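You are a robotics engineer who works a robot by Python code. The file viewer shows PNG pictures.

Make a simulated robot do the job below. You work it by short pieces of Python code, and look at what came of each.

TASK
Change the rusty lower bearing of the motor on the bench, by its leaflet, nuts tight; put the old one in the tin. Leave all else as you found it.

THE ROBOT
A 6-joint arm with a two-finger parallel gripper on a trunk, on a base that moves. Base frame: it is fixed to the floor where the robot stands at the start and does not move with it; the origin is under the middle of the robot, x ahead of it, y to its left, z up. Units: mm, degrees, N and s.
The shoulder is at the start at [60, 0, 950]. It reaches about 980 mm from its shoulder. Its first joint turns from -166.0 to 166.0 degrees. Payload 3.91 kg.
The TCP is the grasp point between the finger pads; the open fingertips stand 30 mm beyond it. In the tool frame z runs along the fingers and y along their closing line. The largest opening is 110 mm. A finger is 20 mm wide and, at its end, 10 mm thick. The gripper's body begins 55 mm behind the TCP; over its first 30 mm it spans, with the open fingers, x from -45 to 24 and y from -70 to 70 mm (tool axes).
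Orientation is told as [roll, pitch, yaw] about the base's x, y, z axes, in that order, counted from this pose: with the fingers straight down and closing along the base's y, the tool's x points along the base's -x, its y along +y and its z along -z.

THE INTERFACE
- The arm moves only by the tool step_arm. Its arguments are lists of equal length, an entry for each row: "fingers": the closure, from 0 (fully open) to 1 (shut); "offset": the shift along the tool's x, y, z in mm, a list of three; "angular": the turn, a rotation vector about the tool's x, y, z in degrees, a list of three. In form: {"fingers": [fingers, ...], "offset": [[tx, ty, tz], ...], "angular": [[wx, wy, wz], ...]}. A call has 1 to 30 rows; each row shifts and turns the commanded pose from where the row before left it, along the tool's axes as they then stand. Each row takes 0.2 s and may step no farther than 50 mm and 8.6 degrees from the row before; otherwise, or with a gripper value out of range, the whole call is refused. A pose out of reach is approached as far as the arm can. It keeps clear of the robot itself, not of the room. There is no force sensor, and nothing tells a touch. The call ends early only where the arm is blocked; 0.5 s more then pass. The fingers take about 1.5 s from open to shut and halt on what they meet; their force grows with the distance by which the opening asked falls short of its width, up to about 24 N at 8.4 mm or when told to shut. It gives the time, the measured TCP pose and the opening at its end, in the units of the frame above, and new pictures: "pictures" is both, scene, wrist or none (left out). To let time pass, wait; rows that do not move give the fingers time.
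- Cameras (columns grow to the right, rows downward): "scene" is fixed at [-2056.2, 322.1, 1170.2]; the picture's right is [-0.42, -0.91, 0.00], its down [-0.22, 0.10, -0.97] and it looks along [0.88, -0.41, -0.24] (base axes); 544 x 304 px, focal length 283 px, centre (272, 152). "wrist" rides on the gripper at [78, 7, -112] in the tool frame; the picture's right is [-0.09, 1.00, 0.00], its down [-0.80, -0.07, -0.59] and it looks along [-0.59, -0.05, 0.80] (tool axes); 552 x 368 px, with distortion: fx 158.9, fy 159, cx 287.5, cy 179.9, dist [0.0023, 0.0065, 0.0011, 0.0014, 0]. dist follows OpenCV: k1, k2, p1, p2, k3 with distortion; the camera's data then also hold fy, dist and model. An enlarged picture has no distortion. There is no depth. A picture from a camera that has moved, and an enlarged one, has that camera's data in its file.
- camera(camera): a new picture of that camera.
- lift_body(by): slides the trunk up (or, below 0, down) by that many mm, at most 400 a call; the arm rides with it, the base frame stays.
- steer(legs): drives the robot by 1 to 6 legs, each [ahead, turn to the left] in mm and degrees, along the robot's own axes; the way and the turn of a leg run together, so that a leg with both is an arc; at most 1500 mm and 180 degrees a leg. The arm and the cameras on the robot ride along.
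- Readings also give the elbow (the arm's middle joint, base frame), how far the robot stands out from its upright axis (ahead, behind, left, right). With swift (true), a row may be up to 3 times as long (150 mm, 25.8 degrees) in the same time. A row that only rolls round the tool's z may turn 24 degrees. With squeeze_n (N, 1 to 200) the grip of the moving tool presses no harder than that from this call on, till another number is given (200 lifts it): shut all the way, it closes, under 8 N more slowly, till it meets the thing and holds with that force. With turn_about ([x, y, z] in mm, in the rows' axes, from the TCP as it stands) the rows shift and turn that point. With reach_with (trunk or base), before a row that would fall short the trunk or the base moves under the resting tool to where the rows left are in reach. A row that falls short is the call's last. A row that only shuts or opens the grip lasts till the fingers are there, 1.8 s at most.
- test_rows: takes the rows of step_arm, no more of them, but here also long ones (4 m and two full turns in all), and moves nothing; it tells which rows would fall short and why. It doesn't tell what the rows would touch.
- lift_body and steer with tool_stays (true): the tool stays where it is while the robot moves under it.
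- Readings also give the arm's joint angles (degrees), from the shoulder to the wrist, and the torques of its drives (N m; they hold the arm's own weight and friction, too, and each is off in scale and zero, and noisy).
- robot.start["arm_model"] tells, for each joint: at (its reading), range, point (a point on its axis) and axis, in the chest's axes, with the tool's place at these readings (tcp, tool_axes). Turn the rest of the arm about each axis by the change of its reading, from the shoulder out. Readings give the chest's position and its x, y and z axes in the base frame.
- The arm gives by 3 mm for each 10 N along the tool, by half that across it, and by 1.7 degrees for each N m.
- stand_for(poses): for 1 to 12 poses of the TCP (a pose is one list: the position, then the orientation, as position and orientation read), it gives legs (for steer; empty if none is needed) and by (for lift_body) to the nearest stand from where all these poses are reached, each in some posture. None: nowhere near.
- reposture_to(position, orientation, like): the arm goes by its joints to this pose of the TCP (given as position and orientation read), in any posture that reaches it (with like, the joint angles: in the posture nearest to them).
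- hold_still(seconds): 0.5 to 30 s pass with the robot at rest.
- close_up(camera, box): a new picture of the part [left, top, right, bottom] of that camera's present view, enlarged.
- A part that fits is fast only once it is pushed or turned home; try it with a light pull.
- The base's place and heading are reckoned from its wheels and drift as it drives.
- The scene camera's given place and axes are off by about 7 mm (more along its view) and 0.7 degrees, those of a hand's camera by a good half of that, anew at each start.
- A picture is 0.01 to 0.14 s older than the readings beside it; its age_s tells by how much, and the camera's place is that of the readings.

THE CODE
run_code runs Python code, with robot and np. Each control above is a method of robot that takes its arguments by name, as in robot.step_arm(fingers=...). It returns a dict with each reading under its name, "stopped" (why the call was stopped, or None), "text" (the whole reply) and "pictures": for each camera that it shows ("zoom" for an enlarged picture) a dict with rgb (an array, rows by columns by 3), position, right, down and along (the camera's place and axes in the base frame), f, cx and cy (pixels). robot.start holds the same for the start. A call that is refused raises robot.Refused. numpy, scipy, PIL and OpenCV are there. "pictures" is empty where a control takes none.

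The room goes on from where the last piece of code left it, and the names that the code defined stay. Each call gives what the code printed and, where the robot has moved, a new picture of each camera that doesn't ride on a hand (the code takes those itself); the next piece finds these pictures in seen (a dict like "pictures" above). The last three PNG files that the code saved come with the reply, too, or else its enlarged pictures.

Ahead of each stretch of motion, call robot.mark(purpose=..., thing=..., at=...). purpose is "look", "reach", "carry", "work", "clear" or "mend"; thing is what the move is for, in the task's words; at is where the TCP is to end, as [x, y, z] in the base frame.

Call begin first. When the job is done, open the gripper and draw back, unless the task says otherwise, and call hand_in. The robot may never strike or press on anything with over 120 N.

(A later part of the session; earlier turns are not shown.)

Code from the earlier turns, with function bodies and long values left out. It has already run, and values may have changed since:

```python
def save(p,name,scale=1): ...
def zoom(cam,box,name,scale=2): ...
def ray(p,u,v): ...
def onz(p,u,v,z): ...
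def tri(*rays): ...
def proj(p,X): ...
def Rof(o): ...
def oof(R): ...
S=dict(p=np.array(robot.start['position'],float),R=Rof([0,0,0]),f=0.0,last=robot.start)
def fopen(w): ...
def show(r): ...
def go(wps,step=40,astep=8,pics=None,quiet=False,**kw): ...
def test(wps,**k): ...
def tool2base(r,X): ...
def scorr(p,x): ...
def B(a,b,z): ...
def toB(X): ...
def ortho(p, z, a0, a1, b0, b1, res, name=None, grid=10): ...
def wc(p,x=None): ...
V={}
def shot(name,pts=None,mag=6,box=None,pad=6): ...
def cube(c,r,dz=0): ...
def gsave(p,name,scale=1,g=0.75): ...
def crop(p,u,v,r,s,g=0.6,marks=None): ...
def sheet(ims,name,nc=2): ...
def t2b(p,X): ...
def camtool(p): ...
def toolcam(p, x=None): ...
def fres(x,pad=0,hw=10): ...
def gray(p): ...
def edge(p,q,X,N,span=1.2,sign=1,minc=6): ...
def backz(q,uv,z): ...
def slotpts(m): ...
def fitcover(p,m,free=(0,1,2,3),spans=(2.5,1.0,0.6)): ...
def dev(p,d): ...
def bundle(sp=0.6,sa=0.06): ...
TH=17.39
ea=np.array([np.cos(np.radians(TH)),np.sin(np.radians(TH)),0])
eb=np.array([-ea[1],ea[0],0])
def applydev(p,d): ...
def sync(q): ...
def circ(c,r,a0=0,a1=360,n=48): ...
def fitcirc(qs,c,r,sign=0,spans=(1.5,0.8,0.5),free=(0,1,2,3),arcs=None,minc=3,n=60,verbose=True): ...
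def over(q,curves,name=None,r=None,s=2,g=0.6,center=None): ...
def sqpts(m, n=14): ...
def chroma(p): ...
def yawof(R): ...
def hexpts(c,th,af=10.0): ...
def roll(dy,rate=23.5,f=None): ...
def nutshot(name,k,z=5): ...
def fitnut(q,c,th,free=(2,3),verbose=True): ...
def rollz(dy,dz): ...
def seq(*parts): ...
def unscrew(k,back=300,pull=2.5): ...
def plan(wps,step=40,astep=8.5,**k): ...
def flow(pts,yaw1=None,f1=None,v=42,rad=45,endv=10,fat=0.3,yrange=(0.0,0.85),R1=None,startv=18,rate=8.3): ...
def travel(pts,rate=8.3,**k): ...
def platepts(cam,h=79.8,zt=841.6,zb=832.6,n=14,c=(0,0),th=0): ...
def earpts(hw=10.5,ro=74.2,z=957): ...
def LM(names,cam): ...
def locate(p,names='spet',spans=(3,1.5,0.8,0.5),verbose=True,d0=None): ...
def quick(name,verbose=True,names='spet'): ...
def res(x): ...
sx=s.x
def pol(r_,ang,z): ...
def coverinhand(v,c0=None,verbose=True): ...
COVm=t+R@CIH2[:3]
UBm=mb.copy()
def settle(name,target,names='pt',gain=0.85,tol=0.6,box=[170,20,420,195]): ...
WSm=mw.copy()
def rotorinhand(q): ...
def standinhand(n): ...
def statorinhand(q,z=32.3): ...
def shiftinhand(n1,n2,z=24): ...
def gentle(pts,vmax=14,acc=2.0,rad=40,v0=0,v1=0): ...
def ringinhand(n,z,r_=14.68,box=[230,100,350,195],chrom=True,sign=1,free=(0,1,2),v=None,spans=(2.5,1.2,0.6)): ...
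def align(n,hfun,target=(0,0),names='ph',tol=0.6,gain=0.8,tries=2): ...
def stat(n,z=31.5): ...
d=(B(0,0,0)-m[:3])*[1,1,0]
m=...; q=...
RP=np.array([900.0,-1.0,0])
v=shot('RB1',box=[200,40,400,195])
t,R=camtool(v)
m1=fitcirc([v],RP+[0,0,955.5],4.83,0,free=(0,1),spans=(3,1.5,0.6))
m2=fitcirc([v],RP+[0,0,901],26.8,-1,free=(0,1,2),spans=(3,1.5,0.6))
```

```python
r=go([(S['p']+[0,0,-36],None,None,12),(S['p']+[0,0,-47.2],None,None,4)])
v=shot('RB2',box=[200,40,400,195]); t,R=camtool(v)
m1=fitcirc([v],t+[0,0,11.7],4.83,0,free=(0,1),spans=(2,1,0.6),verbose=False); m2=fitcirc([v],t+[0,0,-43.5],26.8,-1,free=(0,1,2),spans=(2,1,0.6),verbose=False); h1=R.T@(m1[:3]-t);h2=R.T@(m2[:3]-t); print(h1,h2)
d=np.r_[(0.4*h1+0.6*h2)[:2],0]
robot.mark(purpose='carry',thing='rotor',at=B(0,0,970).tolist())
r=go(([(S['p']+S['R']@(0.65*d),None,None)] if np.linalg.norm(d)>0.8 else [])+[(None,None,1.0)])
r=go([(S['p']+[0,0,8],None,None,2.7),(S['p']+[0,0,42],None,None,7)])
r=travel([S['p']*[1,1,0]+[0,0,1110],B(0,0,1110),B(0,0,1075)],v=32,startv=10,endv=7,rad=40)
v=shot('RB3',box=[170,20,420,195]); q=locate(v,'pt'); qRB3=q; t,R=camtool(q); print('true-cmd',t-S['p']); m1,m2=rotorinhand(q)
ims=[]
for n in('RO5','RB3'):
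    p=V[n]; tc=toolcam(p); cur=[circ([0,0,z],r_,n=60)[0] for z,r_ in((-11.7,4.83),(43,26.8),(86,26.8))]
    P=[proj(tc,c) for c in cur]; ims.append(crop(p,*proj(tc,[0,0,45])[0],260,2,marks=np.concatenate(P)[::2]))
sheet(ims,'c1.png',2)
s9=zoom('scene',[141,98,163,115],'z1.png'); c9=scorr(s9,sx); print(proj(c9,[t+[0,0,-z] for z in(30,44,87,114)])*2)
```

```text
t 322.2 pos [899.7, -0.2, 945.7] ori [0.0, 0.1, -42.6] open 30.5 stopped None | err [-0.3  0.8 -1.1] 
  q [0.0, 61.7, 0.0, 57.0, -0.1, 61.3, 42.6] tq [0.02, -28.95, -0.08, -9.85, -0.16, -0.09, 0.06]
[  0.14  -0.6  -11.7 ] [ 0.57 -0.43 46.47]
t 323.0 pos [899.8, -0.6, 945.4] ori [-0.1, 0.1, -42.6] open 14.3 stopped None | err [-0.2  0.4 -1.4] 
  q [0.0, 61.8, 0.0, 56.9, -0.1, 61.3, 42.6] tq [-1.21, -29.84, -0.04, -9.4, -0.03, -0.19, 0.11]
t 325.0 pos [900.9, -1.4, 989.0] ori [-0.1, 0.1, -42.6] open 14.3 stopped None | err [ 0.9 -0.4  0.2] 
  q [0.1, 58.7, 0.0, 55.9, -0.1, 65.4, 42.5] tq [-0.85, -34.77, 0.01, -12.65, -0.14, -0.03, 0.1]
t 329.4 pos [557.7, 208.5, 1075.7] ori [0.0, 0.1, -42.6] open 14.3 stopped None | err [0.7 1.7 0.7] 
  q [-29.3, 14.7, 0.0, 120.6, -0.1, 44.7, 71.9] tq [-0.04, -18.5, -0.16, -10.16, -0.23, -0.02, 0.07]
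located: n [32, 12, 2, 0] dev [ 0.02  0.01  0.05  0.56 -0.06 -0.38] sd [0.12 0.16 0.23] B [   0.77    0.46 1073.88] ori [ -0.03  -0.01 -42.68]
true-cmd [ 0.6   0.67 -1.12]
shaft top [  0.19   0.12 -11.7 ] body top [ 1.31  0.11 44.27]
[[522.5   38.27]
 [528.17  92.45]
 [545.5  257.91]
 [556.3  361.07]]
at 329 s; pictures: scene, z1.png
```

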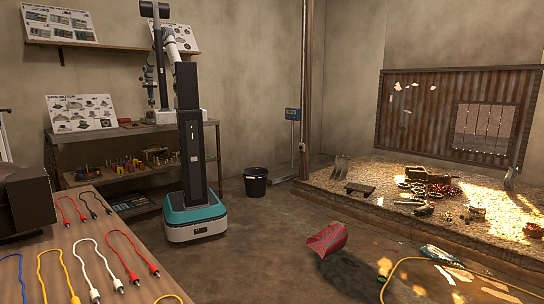

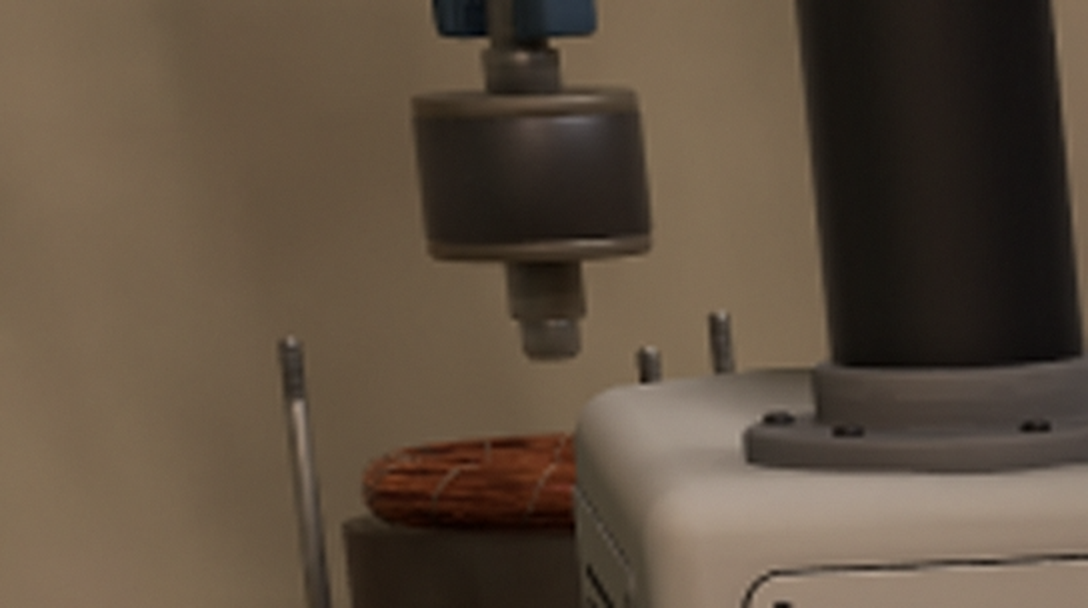

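View /workdir/runs/start0/c1.png

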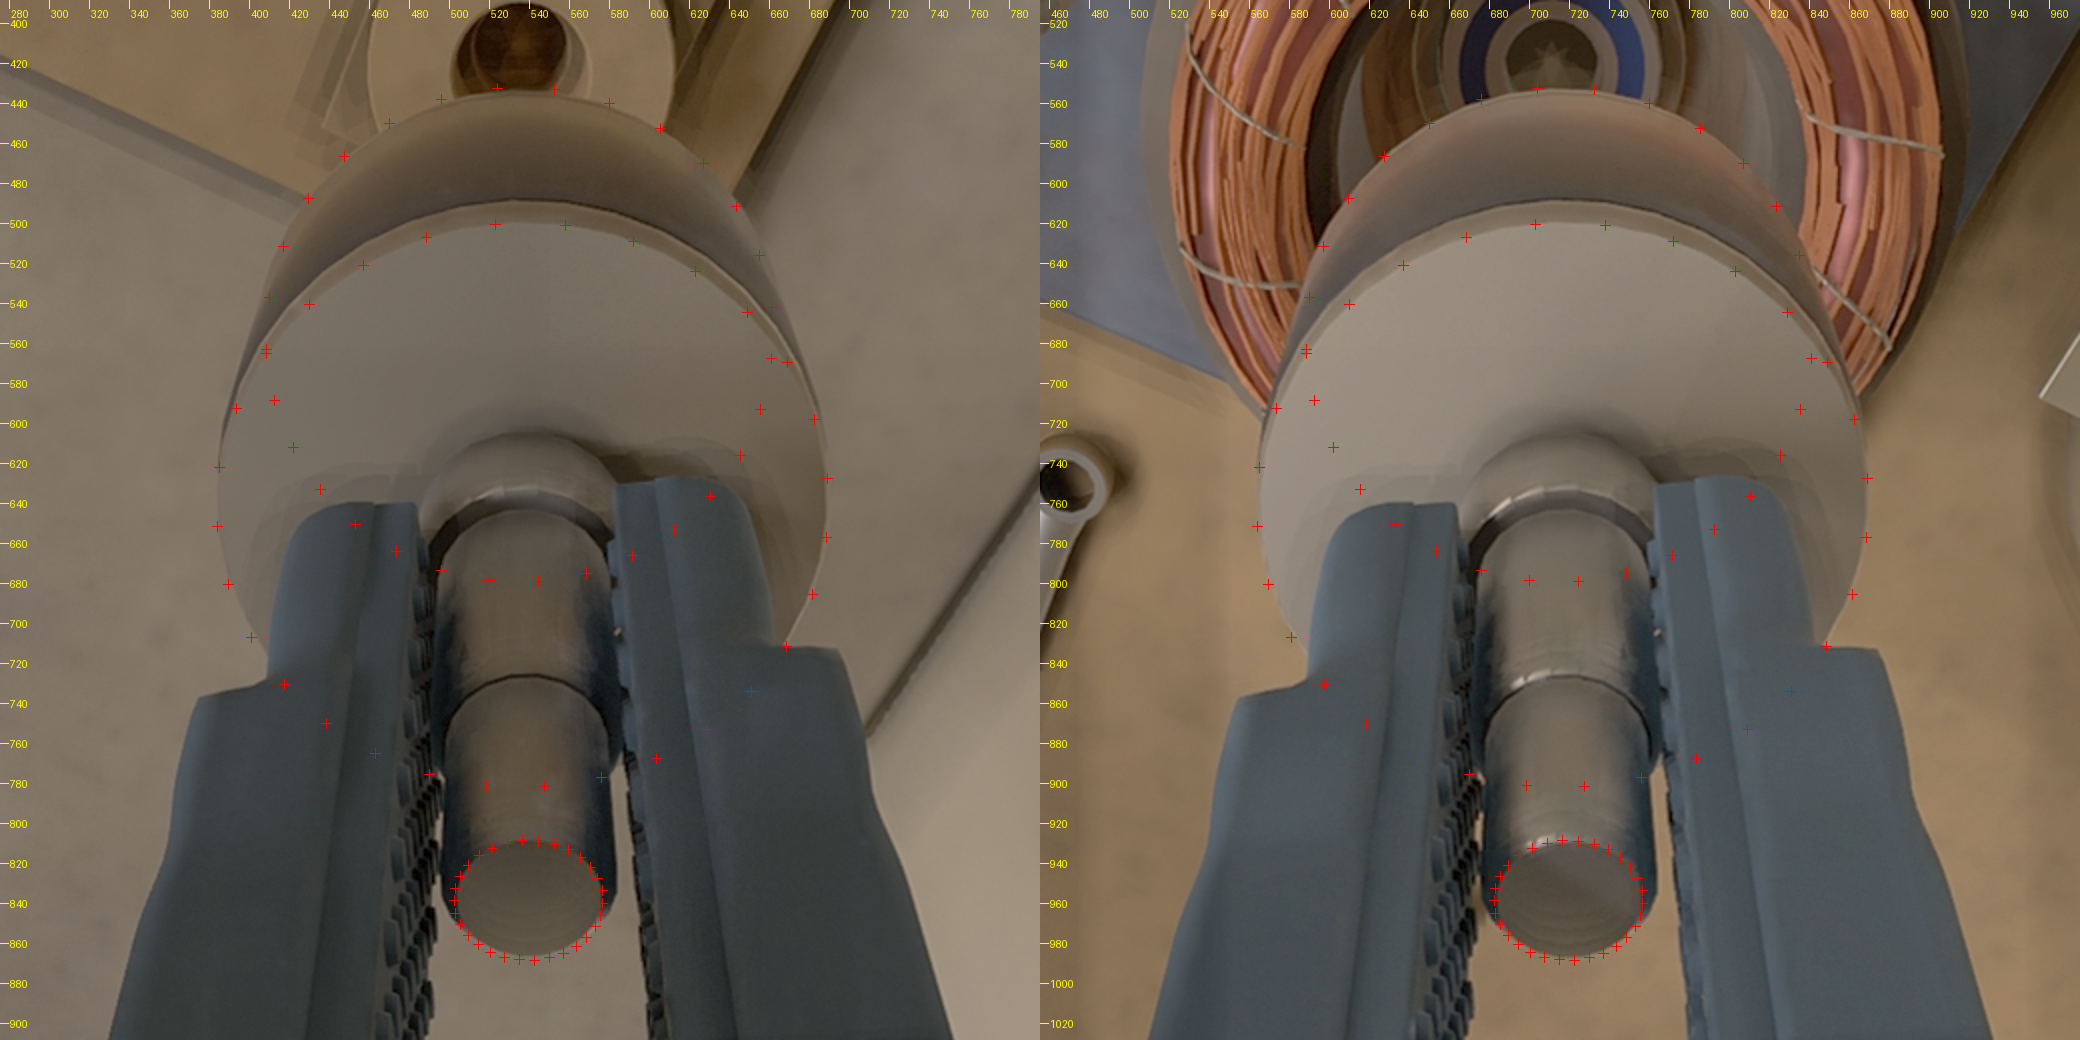

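```python
robot.mark(purpose='work',thing='rotor',at=B(0.3,0.3,969.6).tolist())
S['p']=S['p']+[0.4,0.4,-0.8]
tg=B(0.4,0.2,0)
r=go([(tg+[0,0,1030],None,None,15),(tg+[0,0,1011],None,None,6.5)])
hr=np.array([0.1,0,114.])
q,d=align('RB4',lambda q:hr,target=(0.4,0.2),names='pt',tol=1.2,gain=0.6,tries=1); print(camtool(q)[0]-S['p'])
r=go([(S['p']+0.5*d+[0,0,-6],None,None,3),(S['p']+0.5*d+[0,0,-27],None,None,5.3)])
q,d=align('RB5',lambda q:hr,target=(0.3,0.3),names='pt',tol=0.6,gain=0.6,tries=2); print(camtool(q)[0]-S['p']); gsave(q,'w1.png',0.5)
```

```text
t 330.9 pos [556.4, 207.6, 1011.1] ori [-0.1, 0.1, -42.6] open 14.3 stopped None | err [-0.92  0.49  0.1 ] 
  q [-29.3, 21.4, 0.0, 123.5, -0.1, 35.2, 72.0] tq [-0.1, -20.2, 0.05, -9.36, -0.14, -0.07, 0.04]
part at [ -0.45   0.4  897.47] sd [0.08 0.09 0.12]
[-0.67  0.19  0.47]
t 332.7 pos [558.4, 208.9, 985.8] ori [-0.1, 0.1, -42.6] open 14.3 stopped None | err [0.64 1.76 1.8 ] 
  q [-29.4, 24.6, 0.0, 124.0, -0.1, 31.5, 72.1] tq [-0.85, -20.01, 0.14, -8.76, -0.09, -0.05, 0.09]
part at [  0.98   1.39 871.76] sd [0.07 0.1  0.13]
part at [  0.86  -0.09 871.21] sd [0.07 0.09 0.13]
part at [ -0.57  -0.25 871.47] sd [0.07 0.09 0.12]
[-0.57  0.04  1.47]
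at 334 s; pictures: scene, w1.png
```

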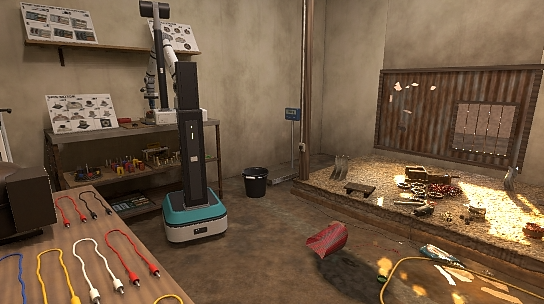

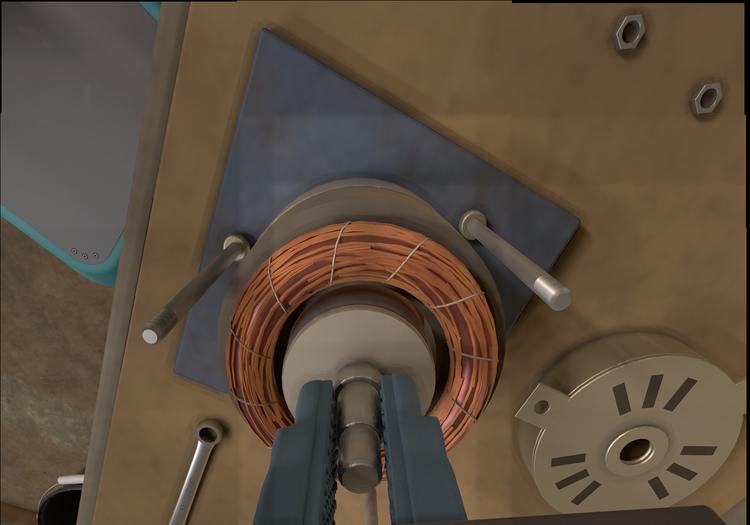

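```python
r=go([(S['p']+0.4*d+[0,0,-3],None,None,1.5),(S['p']+0.4*d+[0,0,-9],None,None,1.5)])
v=shot('RB6',box=[170,20,420,195]); q=locate(v,'pt'); t,R=camtool(q); print('true-cmd',t-S['p'],'tip',toB(t+R@hr)); gsave(q,'w1.png',0.4)
```

```text
t 335.7 pos [557.5, 208.0, 975.8] ori [-0.1, 0.1, -42.6] open 14.3 stopped None | err [0.06 1.17 0.8 ] 
  q [-29.4, 25.8, 0.0, 124.3, -0.1, 30.0, 72.0] tq [-0.29, -20.26, -0.1, -8.59, -0.12, 0.01, 0.05]
located: n [30, 12, 9, 0] dev [ 0.03  0.07  0.05 -1.04  0.88  1.37] sd [0.06 0.08 0.12] B [  0.73   1.1  975.84] ori [ -0.13  -0.04 -42.63]
true-cmd [-0.07  1.24  0.84] tip [  0.5    1.   861.84]
at 336 s; pictures: scene, w1.png
```

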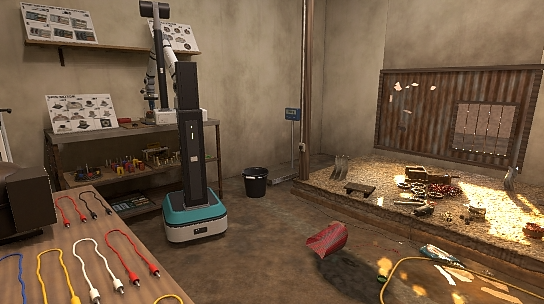

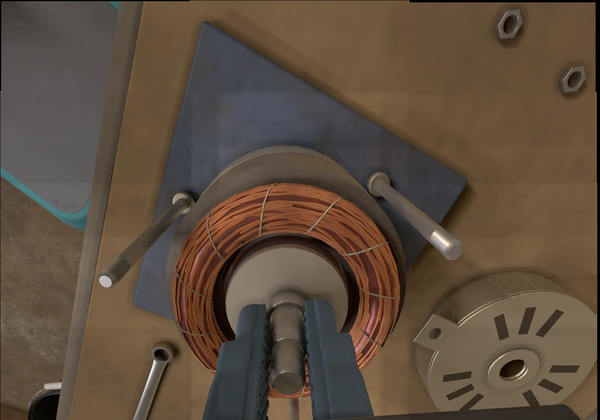

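```python
p0=S['p']-0.25*ea-0.5*eb
r=go([(p0+[0,0,-5],None,None,1.7),(p0+[0,0,-11],None,None,1.5),(None,None,None)])
v=shot('RB7',box=[170,20,420,195]); q=locate(v,'pt'); t,R=camtool(q); print('true-cmd',t-S['p'],'tip',toB(t+R@hr))
mr=fitcirc([q],B(0,0,926.4),26.81,-1,free=(0,1,2),spans=(1.5,0.8,0.5)); mt=fitcirc([q],B(0,0,981.9),4.83,0,free=(0,1),spans=(1.5,0.8,0.5))
qq=locate(V['RO1'],'pt',verbose=False); print('as found:'); fitcirc([qq],B(0,0,926.4),26.81,-1,free=(0,1,2),spans=(1.5,0.8,0.5)); fitcirc([qq],B(0,0,981.9),4.83,0,free=(0,1),spans=(1.5,0.8,0.5))
s6=zoom('scene',[141,103,163,117],'z1.png')
```

```text
t 337.3 pos [556.3, 207.0, 970.2] ori [0.1, 0.2, -42.6] open 14.3 stopped None | err [-1.05  0.72  6.2 ] 
  q [-29.2, 26.5, 0.0, 124.5, 0.2, 28.8, 71.5] tq [0.07, -15.01, 0.01, -4.68, -0.25, 0.11, 0.08]
located: n [29, 12, 7, 0] dev [-0.    0.06  0.06 -0.26  0.52  1.48] sd [0.06 0.08 0.12] B [  0.08  -0.1  970.04] ori [  0.11   0.06 -42.63]
true-cmd [-0.24  0.45  6.04] tip [  0.18   0.2  856.04]
circle [557.4  206.59 925.79  26.81] B [  0.32  -0.32 925.79] inl 41 / 42
circle [557.08 207.01 981.9    4.83] B [  0.14   0.18 981.9 ] inl 32 / 58
as found:
circle [557.11 206.43 925.37  26.81] B [ -0.    -0.39 925.37] inl 37 / 40
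circle [556.72 206.75 981.9    4.83] B [ -0.29   0.03 981.9 ] inl 35 / 59
at 337 s; pictures: scene, z1.png
```

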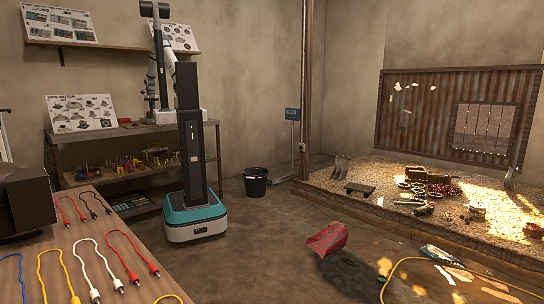

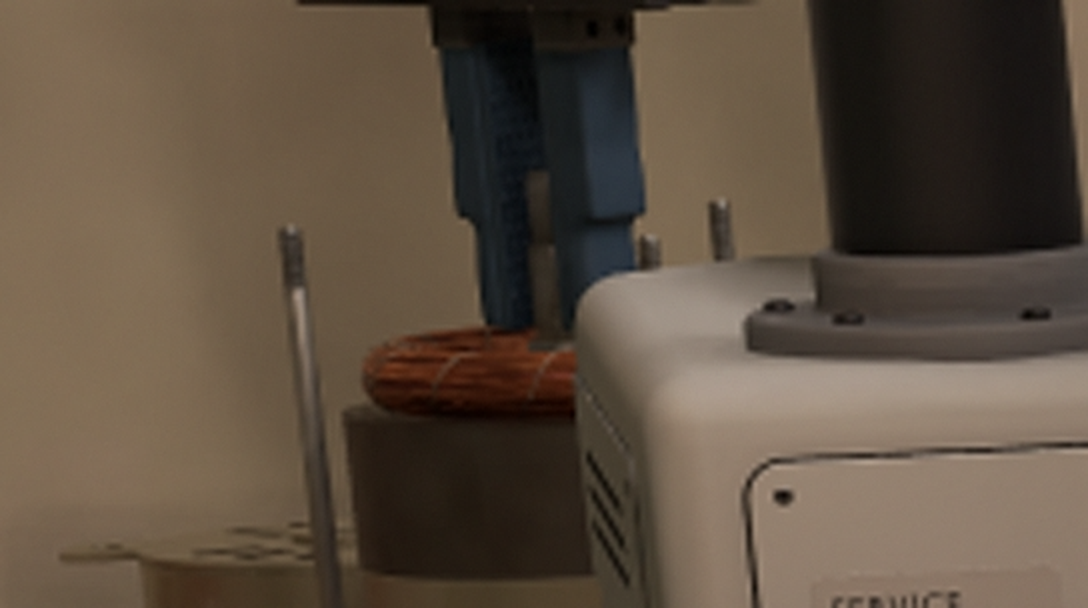

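```python
robot.mark(purpose='clear',thing='rotor',at=B(0,0,1030).tolist())
r=go([(S['p']+[0,0,3.5],None,None),(None,None,fopen(34))])
v=shot('RB8',box=[170,20,420,195]); q=locate(v,'pt'); t,R=camtool(q); print('true-cmd',t-S['p'])
mr=fitcirc([q],B(0,0,926.0),26.81,-1,free=(0,1,2),spans=(1.5,0.8,0.5)); mt=fitcirc([q],B(0,0,981.9),4.83,0,free=(0,1),spans=(1.5,0.8,0.5))
wp=WSm[:3]*[1,1,0]
robot.mark(purpose='reach',thing='brass washer',at=(wp+[0,0,863]).tolist())
r=travel([B(0,0,1035),wp+[0,0,1030],wp+[0,0,880]],rad=35)
v=shot('W5',box=[230,70,350,195]); t,R=camtool(v); mw=fitcirc([v],wp+[0,0,836.5],8.2,0,free=(0,1),spans=(3,1.5,0.6)); mw2=fitcirc([chroma(v)],mw[:3],11.8,-1,free=(0,1,2),spans=(1.5,0.8,0.6),arcs=[(-130,40)],minc=8); h=R.T@(mw[:3]-t); print('in hand',h,t-S['p'])
over(v,[circ(mw[:3],8.2)[0],circ(mw[:3],11.8)[0]],'c1.png',r=130,s=3);
```

```text
t 338.0 pos [557.9, 206.6, 969.0] ori [0.3, 0.1, -42.6] open 34.6 stopped None | err [0.55 0.32 1.5 ] 
  q [-29.1, 26.6, 0.0, 124.7, 0.3, 28.6, 71.4] tq [-1.14, -16.98, -0.22, -6.12, -0.21, 0.05, 0.14]
located: n [30, 12, 8, 0] dev [ 0.    0.06  0.   -0.22  0.63  0.05] sd [0.06 0.08 0.11] B [ -0.3   -0.97 968.66] ori [  0.16   0.09 -42.63]
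true-cmd [-0.35 -0.49  1.16]
circle [557.44 206.72 925.4   26.81] B [  0.4   -0.21 925.4 ] inl 41 / 43
circle [556.98 207.02 981.9    4.83] B [  0.05   0.21 981.9 ] inl 35 / 50
t 340.9 pos [663.0, 47.3, 880.3] ori [0.2, 0.1, -42.6] open 34.6 stopped None | err [-0.52 -0.74  0.3 ] 
  q [-5.6, 42.1, 0.0, 114.5, 0.4, 23.4, 47.8] tq [-1.05, -21.62, -0.1, -5.09, -0.18, -0.07, 0.11]
circle [663.21  45.87 836.5    8.2 ] B [  53.26 -185.31  836.5 ] inl 23 / 45
circle [663.44  46.65 837.41  11.8 ] B [  53.71 -184.64  837.41] inl 60 / 60
in hand [-0.19  0.15 44.31] [-0.57 -2.26  0.81]
at 341 s; pictures: scene, c1.png
```

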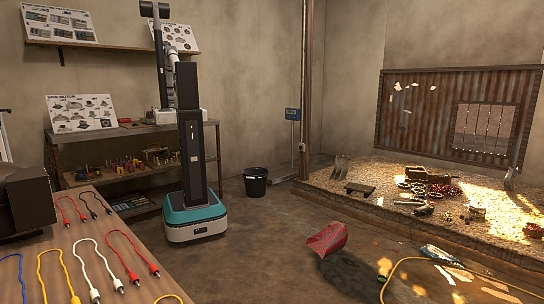

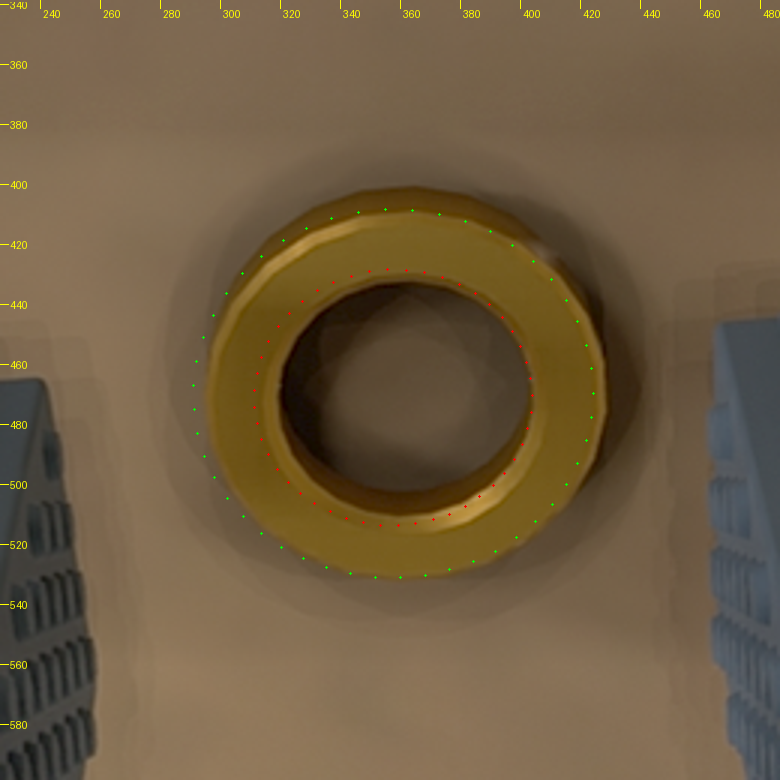

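```python
h=R.T@(mw2[:3]-t)
r=go([(S['p']+S['R']@np.array([0.6*h[0],0.7*h[1],h[2]-26.4]),None,None,4.5),(None,None,None)])
def washerinhand(n,z=26.3):
    v=shot(n,box=[250,125,330,185]) if isinstance(n,str) else n; t,R=camtool(v)
    m=fitcirc([v],t+R@np.array([0,0,z]),7.6,1,free=(0,1,3),spans=(2,1,0.5),arcs=[(50,225)],minc=8,verbose=False); h=R.T@(m[:3]-t); print('washer in hand',h,'r',m[3]); return h,m
h,m=washerinhand('W6'); im=over(V['W6'],[circ(m[:3],m[3])[0],circ(m[:3],11.8)[0]],r=110,s=3)
robot.mark(purpose='carry',thing='brass washer',at=B(0,0,967.5).tolist())
d=np.r_[h[:2],0]
r=go(([(S['p']+S['R']@(0.6*d),None,None)] if np.linalg.norm(d)>1.0 else [])+[(None,None,1.0)])
assert abs(r['opening']-22.4)<0.8
r=travel([wp+[0,0,1040],B(0,0,1040),B(0,0,1019)],rad=35,endv=7)
v=shot('W7',box=[170,20,420,195]); q=locate(v,'pt'); t,R=camtool(q); hw,m=washerinhand(q); print('true-cmd',t-S['p'],'washer',toB(t+R@hw))
sheet([im,over(q,[circ(m[:3],m[3])[0],circ(m[:3],11.8)[0]],r=110,s=3)],'c1.png')
s6=zoom('scene',[141,100,163,114],'z1.png')
```

```text
t 342.2 pos [663.9, 49.0, 863.8] ori [0.3, 0.1, -42.6] open 34.6 stopped None | err [0.05 0.43 0.8 ] 
  q [-5.8, 44.4, 0.0, 114.0, 0.4, 21.6, 48.0] tq [-0.86, -20.94, -0.01, -5.39, -0.18, -0.08, 0.07]
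washer in hand [-1.07 -0.74 26.3 ] r 7.451774411872906
t 343.1 pos [662.5, 47.8, 863.9] ori [0.2, 0.1, -42.6] open 22.2 stopped None | err [-1.53 -0.01  0.9 ] 
  q [-5.7, 44.4, 0.0, 113.9, 0.4, 21.6, 47.9] tq [-0.59, -21.62, 0.07, -5.24, -0.1, -0.03, 0.05]
t 346.0 pos [557.1, 207.8, 1017.9] ori [0.2, 0.1, -42.6] open 22.1 stopped None | err [ 0.1  1.  -1.1] 
  q [-29.3, 20.5, 0.0, 123.3, 0.2, 36.0, 71.7] tq [-0.53, -16.47, -0.11, -6.92, -0.19, -0.08, 0.11]
located: n [31, 12, 5, 2] dev [ 0.06 -0.    0.06  0.24  1.29  1.04] sd [0.08 0.11 0.15] B [  -0.25    0.81 1018.21] ori [  0.12   0.12 -42.62]
washer in hand [-0.94  0.02 26.3 ] r 7.52342129850092
true-cmd [-0.48  0.7  -0.79] washer [  0.26   0.09 991.91]
at 346 s; pictures: scene, c1.png, z1.png
```

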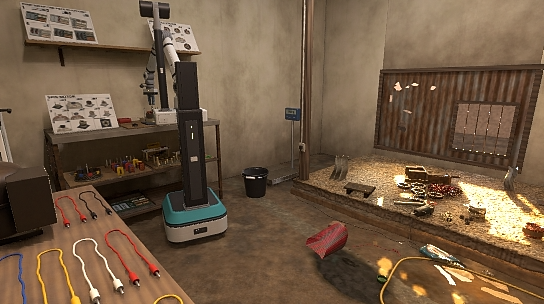

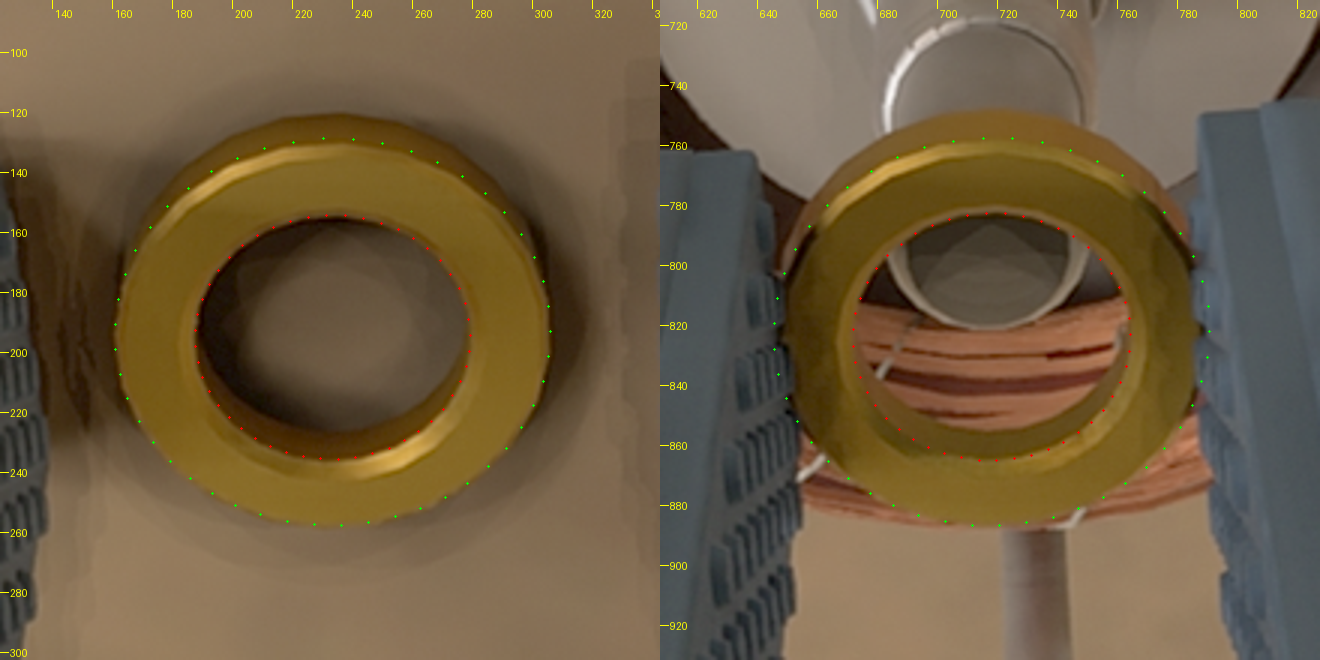

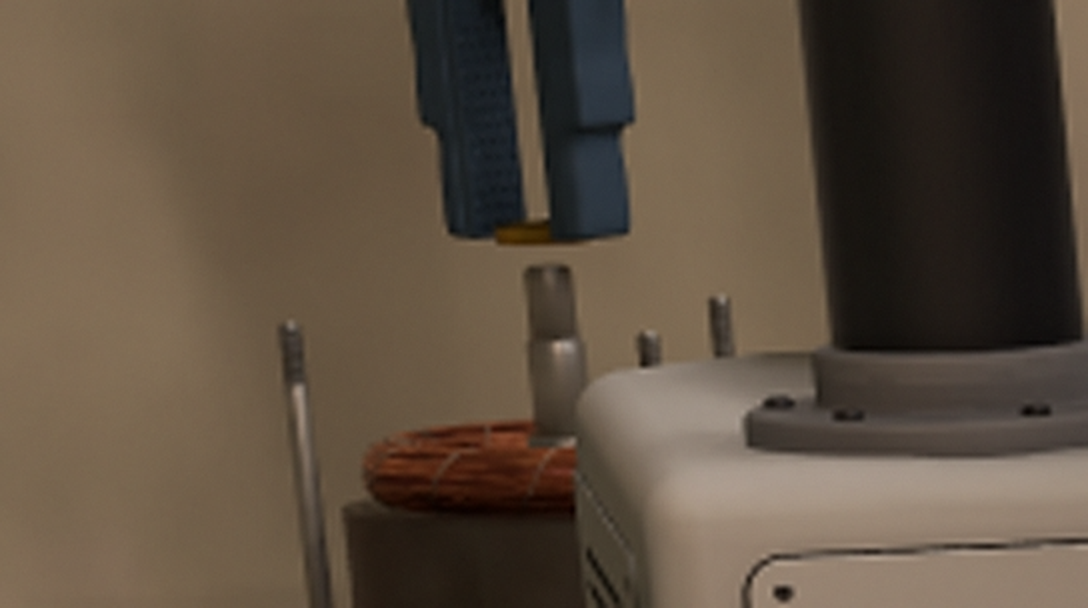

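```python
robot.mark(purpose='work',thing='brass washer',at=B(0,0,967.7).tolist())
def look(n,hfun,names='pt'):
    v=shot(n,box=[170,20,420,195]); q=locate(v,names,verbose=False); t,R=camtool(q); X=t+R@hfun(q); print('true-cmd',t-S['p'],'part',toB(X)); return q,X,t
r=go([(S['p']+[0,0,-8],None,None,2.7),(S['p']+[0,0,-21],None,None,4.4)])
q,X,t=look('W8',lambda q:hw); d=(B(0.1,0.1,0)-X)*[1,1,0]
r=go([(S['p']+0.55*d+[0,0,-1],None,None,1),(S['p']+0.55*d+[0,0,-8],None,None,1.5)])
q,X,t=look('W9',lambda q:washerinhand(q)[0]); gsave(q,'w1.png',0.5)
```

```text
t 347.5 pos [557.3, 207.6, 999.0] ori [0.2, 0.1, -42.6] open 22.1 stopped None | err [0.3 0.8 1. ] 
  q [-29.3, 22.8, 0.0, 124.0, 0.2, 33.1, 71.6] tq [-0.52, -17.1, 0.07, -6.8, -0.13, -0.08, 0.12]
true-cmd [-0.35  0.42  1.14] part [  0.29  -0.26 972.84]
t 349.2 pos [558.0, 207.6, 990.7] ori [0.3, 0.1, -42.6] open 22.1 stopped None | err [1.16 0.64 0.7 ] 
  q [-29.3, 23.8, 0.0, 124.1, 0.2, 31.9, 71.6] tq [-0.04, -16.02, -0.16, -6.53, -0.08, -0.17, 0.03]
washer in hand [-0.38 -0.07 26.3 ] r 7.104958036873434
true-cmd [0.01 0.48 1.45] part [  0.23   0.33 965.15]
at 349 s; pictures: scene, w1.png
```

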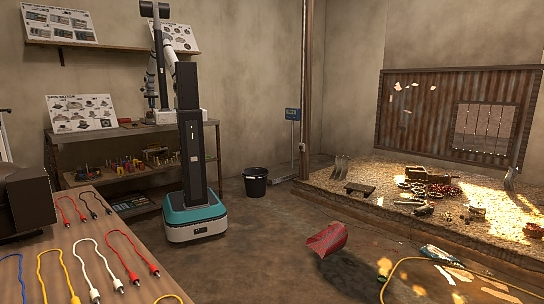

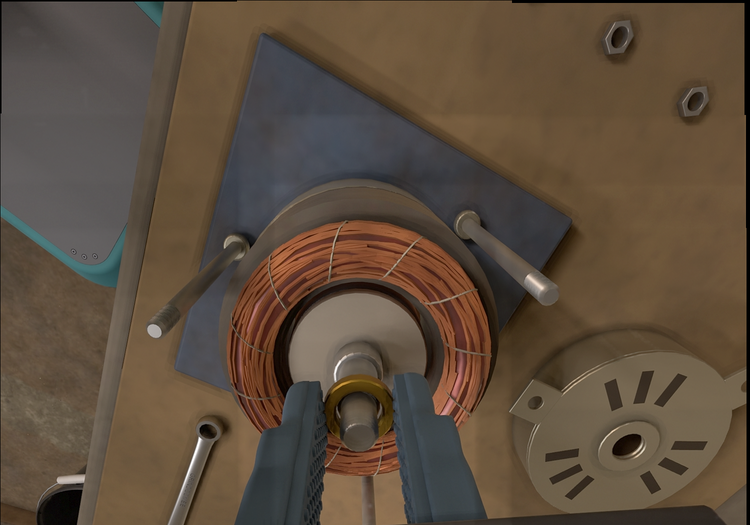

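```python
p0=S['p']*[1,1,0]
r=go([(p0+[0,0,972],None,None,4.5),(p0+[0,0,964.3],None,None,2),(None,None,None)])
q,X,t=look('W10',lambda q:hw)
robot.mark(purpose='clear',thing='brass washer',at=B(0,0,1030).tolist())
r=go([(p0+[0,0,966.5],None,None),(None,None,fopen(33))])
v=shot('W11',box=[170,20,420,195]); q=locate(v,'pt'); q0=locate(V['W2'],'pt',verbose=False)
sheet([over(q_,[circ(B(0,0,941.4),11.8)[0],circ(B(0,0,936.4),11.8)[0]],r=110,s=4) for q_ in(q0,q)],'c1.png')
s6=zoom('scene',[141,103,163,117],'z1.png')
```

```text
t 351.0 pos [555.7, 207.6, 968.0] ori [0.3, 0.1, -42.7] open 22.0 stopped None | err [-1.14  0.64  3.7 ] 
  q [-29.2, 26.7, 0.0, 124.7, 0.3, 28.4, 71.6] tq [-0.68, -13.5, 0.08, -4.03, -0.32, 0.06, 0.11]
true-cmd [-0.75  0.02  4.02] part [ -0.22  -0.29 942.02]
t 351.9 pos [555.4, 208.4, 967.3] ori [0.1, 0.1, -42.5] open 32.9 stopped None | err [-1.44  1.44  0.8 ] 
  q [-29.4, 26.8, 0.0, 124.8, 0.2, 28.2, 71.8] tq [-0.73, -17.24, 0.18, -6.34, -0.03, -0.05, 0.04]
located: n [29, 12, 7, 0] dev [ 0.05  0.13  0.08 -0.44  0.45  0.3 ] sd [0.06 0.09 0.12] B [ -1.51   1.26 966.99] ori [  0.15  -0.03 -42.65]
at 352 s; pictures: scene, c1.png, z1.png
```

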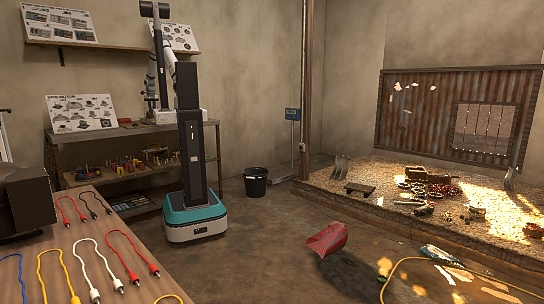

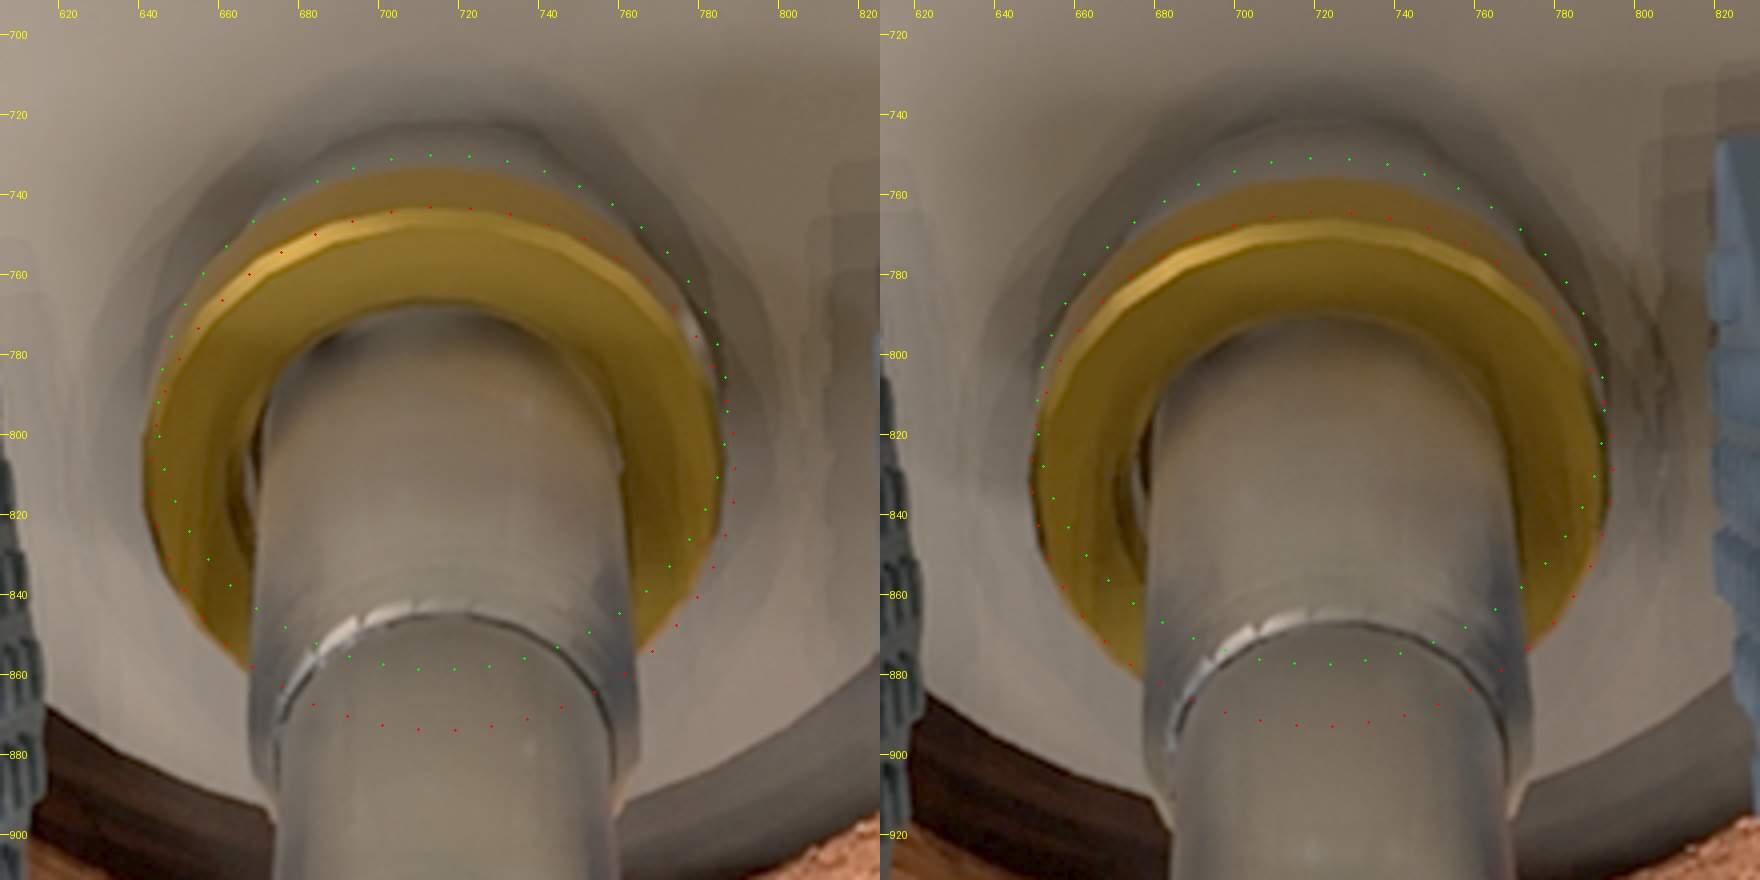

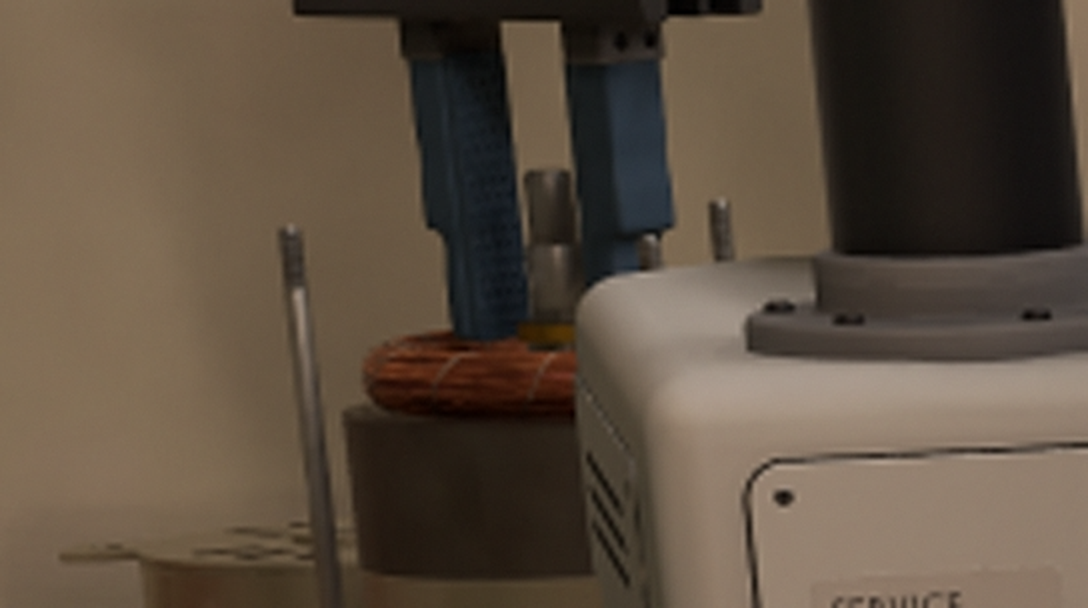

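```python
up=UBm[:3]*[1,1,0]+[0,0.8,0]
robot.mark(purpose='reach',thing='upper bearing',at=(up+[0,0,864]).tolist())
r=travel([B(0,0,1035),up+[0,0,1020],up+[0,0,888]],f1=fopen(47),fat=0.25,rad=40)
h=ringinhand('U3',45.5,box=[230,70,350,195],spans=(4,2,0.8,0.5))
r=go([(S['p']+S['R']@np.array([0.6*h[0],0.6*h[1],h[2]-21.5]),None,None,6),(None,None,None)])
h=ringinhand('U4',21.5); d=np.r_[h[:2],0]
robot.mark(purpose='carry',thing='upper bearing',at=B(0,0,974).tolist())
r=go(([(S['p']+S['R']@(0.6*d),None,None)] if np.linalg.norm(d)>1.0 else [])+[(None,None,1.0)])
assert abs(r['opening']-33.8)<0.8
r=travel([up+[0,0,1042],B(0,0,1042),B(0,0,1020)],rad=35,endv=7)
v=shot('U5',box=[170,20,420,195]); q=locate(v,'pt'); t,R=camtool(q); hu=ringinhand('',21.5,v=q); print('true-cmd',t-S['p'],'bearing',toB(t+R@hu)); gsave(q,'w1.png',0.5)
```

```text
t 355.3 pos [746.1, -26.7, 886.9] ori [-0.2, -0.1, -42.6] open 46.7 stopped None | err [-1.95 -0.75 -1.1 ] 
  q [2.6, 48.2, 0.0, 97.9, -0.4, 33.9, 40.3] tq [-0.81, -24.47, 0.12, -7.31, -0.14, -0.1, 0.08]
in hand [-0.64  1.79 43.95]
t 356.5 pos [748.6, -25.6, 866.6] ori [-0.2, -0.1, -42.6] open 46.7 stopped None | err [-0.46 -0.18  1.05] 
  q [2.5, 50.5, 0.0, 97.2, -0.4, 32.3, 40.4] tq [-0.44, -24.23, 0.15, -6.97, -0.15, -0.12, 0.06]
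in hand [-0.56 -0.48 24.57]
t 357.2 pos [748.1, -25.2, 866.8] ori [-0.2, -0.1, -42.6] open 33.9 stopped None | err [-0.96  0.22  1.25] 
  q [2.4, 50.4, 0.0, 97.3, -0.4, 32.3, 40.5] tq [-0.49, -24.87, -0.16, -6.78, -0.09, -0.03, 0.06]
t 360.8 pos [556.3, 207.8, 1021.4] ori [-0.2, -0.1, -42.6] open 33.9 stopped None | err [-0.7  1.   1.4] 
  q [-29.4, 20.3, 0.0, 123.2, -0.3, 36.7, 72.2] tq [-0.11, -15.7, -0.23, -7.04, -0.16, -0.11, 0.08]
located: n [32, 12, 5, 6] dev [ 0.03  0.1   0.01 -1.09  0.52  0.3 ] sd [0.08 0.1  0.12] B [  -0.62    0.94 1021.6 ] ori [ -0.2   -0.18 -42.55]
in hand [-0.38 -0.01 24.14]
true-cmd [-0.87  0.71  1.6 ] bearing [ -0.47   0.49 997.46]
at 361 s; pictures: scene, w1.png
```

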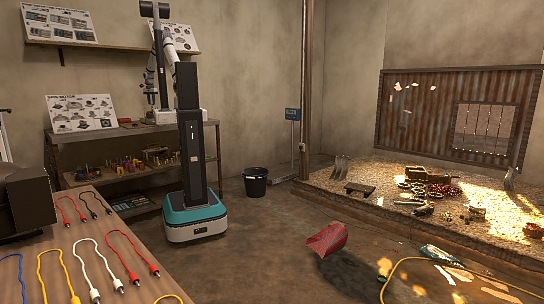

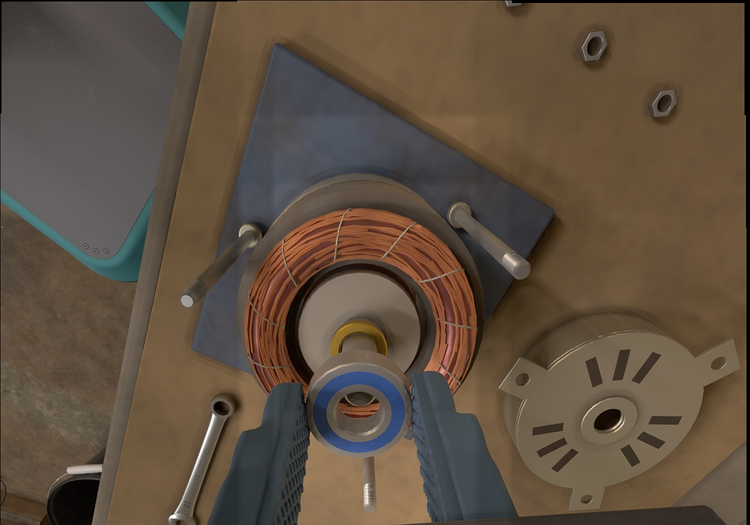

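```python
robot.mark(purpose='work',thing='upper bearing',at=B(0,0,976.4).tolist())
d=(B(0.1,0.1,0)-t-R@hu)*[1,1,0]
r=go([(S['p']+0.5*d+[0,0,-8],None,None,2.7),(S['p']+0.5*d+[0,0,-21],None,None,4.4)])
q,X,t=look('U6',lambda q:hu); d=(B(0.1,0.1,0)-X)*[1,1,0]
r=go([(S['p']+0.55*d+[0,0,-1],None,None,1),(S['p']+0.55*d+[0,0,-8],None,None,1.5)])
q,X,t=look('U7',lambda q:ringinhand('',24,v=q)); gsave(q,'w1.png',0.5)
```

```text
t 362.3 pos [558.3, 208.3, 1001.8] ori [-0.2, -0.1, -42.6] open 33.9 stopped None | err [0.97 1.6  2.8 ] 
  q [-29.3, 22.7, 0.0, 123.6, -0.3, 33.8, 72.1] tq [-0.61, -16.43, 0.18, -6.55, -0.16, -0.11, 0.07]
true-cmd [0.4  0.37 2.38] part [  0.92  -0.4  977.24]
t 363.9 pos [556.5, 207.9, 993.3] ori [-0.2, -0.2, -42.6] open 33.9 stopped None | err [-0.32  1.07  2.3 ] 
  q [-29.5, 23.7, 0.0, 124.0, -0.4, 32.4, 72.4] tq [-1.13, -16.46, 0.0, -6.38, -0.07, -0.07, 0.13]
in hand [-0.38 -0.01 24.13]
true-cmd [-0.36  1.05  1.7 ] part [ -0.05   0.75 968.57]
at 364 s; pictures: scene, w1.png
```

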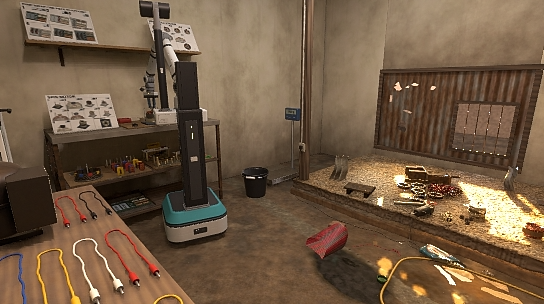

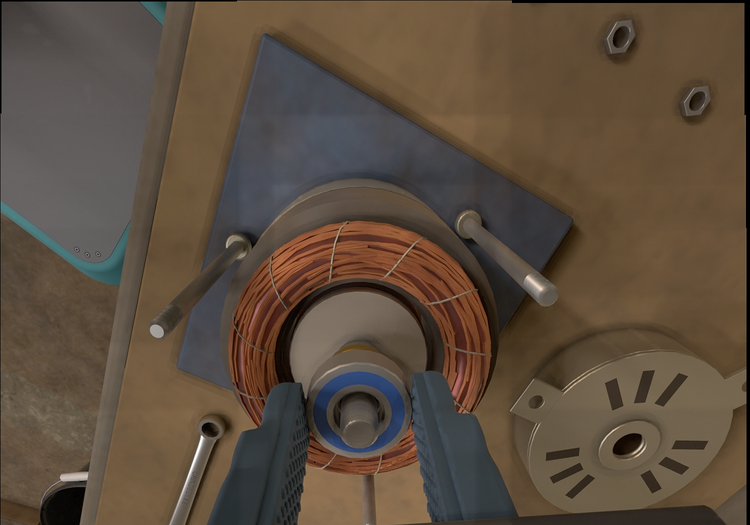

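```python
p0=S['p']*[1,1,0]-0.4*eb
r=go([(p0+[0,0,978],None,None,4.5),(p0+[0,0,970.8],None,None,1.8),(None,None,None)])
q,X,t=look('U8',lambda q:ringinhand('',24,v=q)); gsave(q,'w1.png',0.5)
```

```text
t 365.6 pos [556.8, 207.1, 976.4] ori [-0.1, -0.2, -42.6] open 34.1 stopped None | err [-0.14  0.65  5.6 ] 
  q [-29.3, 25.8, 0.0, 124.4, -0.3, 29.8, 72.2] tq [-0.67, -12.83, -0.11, -4.7, -0.2, -0.02, 0.12]
in hand [-0.38  0.   23.46]
true-cmd [-0.35  0.4   5.05] part [ -0.17  -0.23 952.39]
at 366 s; pictures: scene, w1.png
```

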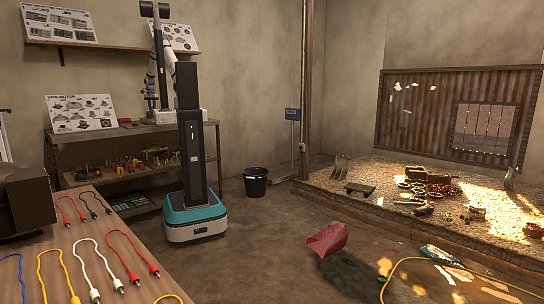

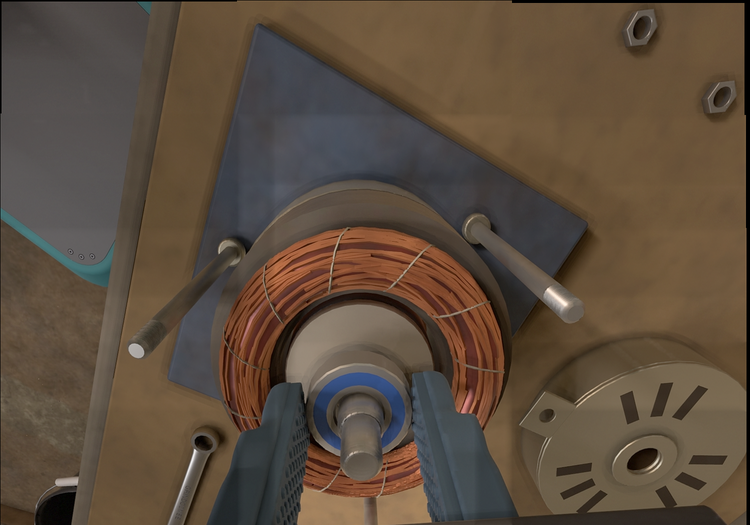

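```python
robot.mark(purpose='clear',thing='upper bearing',at=B(0,0,1030).tolist())
r=go([(S['p']+[0,0,3.5],None,None),(None,None,fopen(47))])
v=shot('U9',box=[170,20,420,195]); q=locate(v,'pt'); t,R=camtool(q); h=ringinhand('',23.5,v=q); print(toB(t+R@h),t-S['p'])
ex=S['R'][:,0].copy(); cp=COVm*[1,1,0]-26*ex
robot.mark(purpose='reach',thing='cover of the motor',at=(cp+[0,0,864]).tolist())
r=travel([B(0,0,1035),cp+[0,0,1030],cp+[0,0,908]],f1=0.0,fat=0.2,rad=40,endv=7)
v=shot('CB1',box=[130,20,450,195],mag=5); c1=coverinhand(v,[26,0,38,0,0,0.5]); gsave(v,'w1.png',0.6)
```

```text
t 366.5 pos [556.0, 206.3, 976.8] ori [-0.2, -0.2, -42.6] open 46.9 stopped None | err [-0.94 -0.15  2.5 ] 
  q [-29.4, 25.7, 0.0, 124.7, -0.4, 29.7, 72.4] tq [-0.41, -16.79, -0.1, -6.47, -0.12, -0.02, 0.06]
located: n [31, 12, 7, 0] dev [ 0.02  0.09  0.05 -0.91 -0.29  0.62] sd [0.06 0.09 0.13] B [ -1.83   0.36 975.45] ori [ -0.1   -0.22 -42.64]
in hand [-1.24  1.27 22.99]
[ -0.1   -0.18 952.46] [-1.8   0.15  1.15]
t 369.4 pos [740.4, 241.7, 908.5] ori [-0.1, -0.1, -42.6] open 110.1 stopped None | err [-1.27  0.77  0.5 ] 
  q [-23.6, 50.1, 0.0, 88.5, -0.2, 41.3, 66.3] tq [-0.12, -24.97, 0.01, -8.08, -0.14, -0.15, 0.04]
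cover in hand [24.36  1.16 39.83  0.05  0.15  0.32] n 99
at 369 s; pictures: scene, w1.png
```

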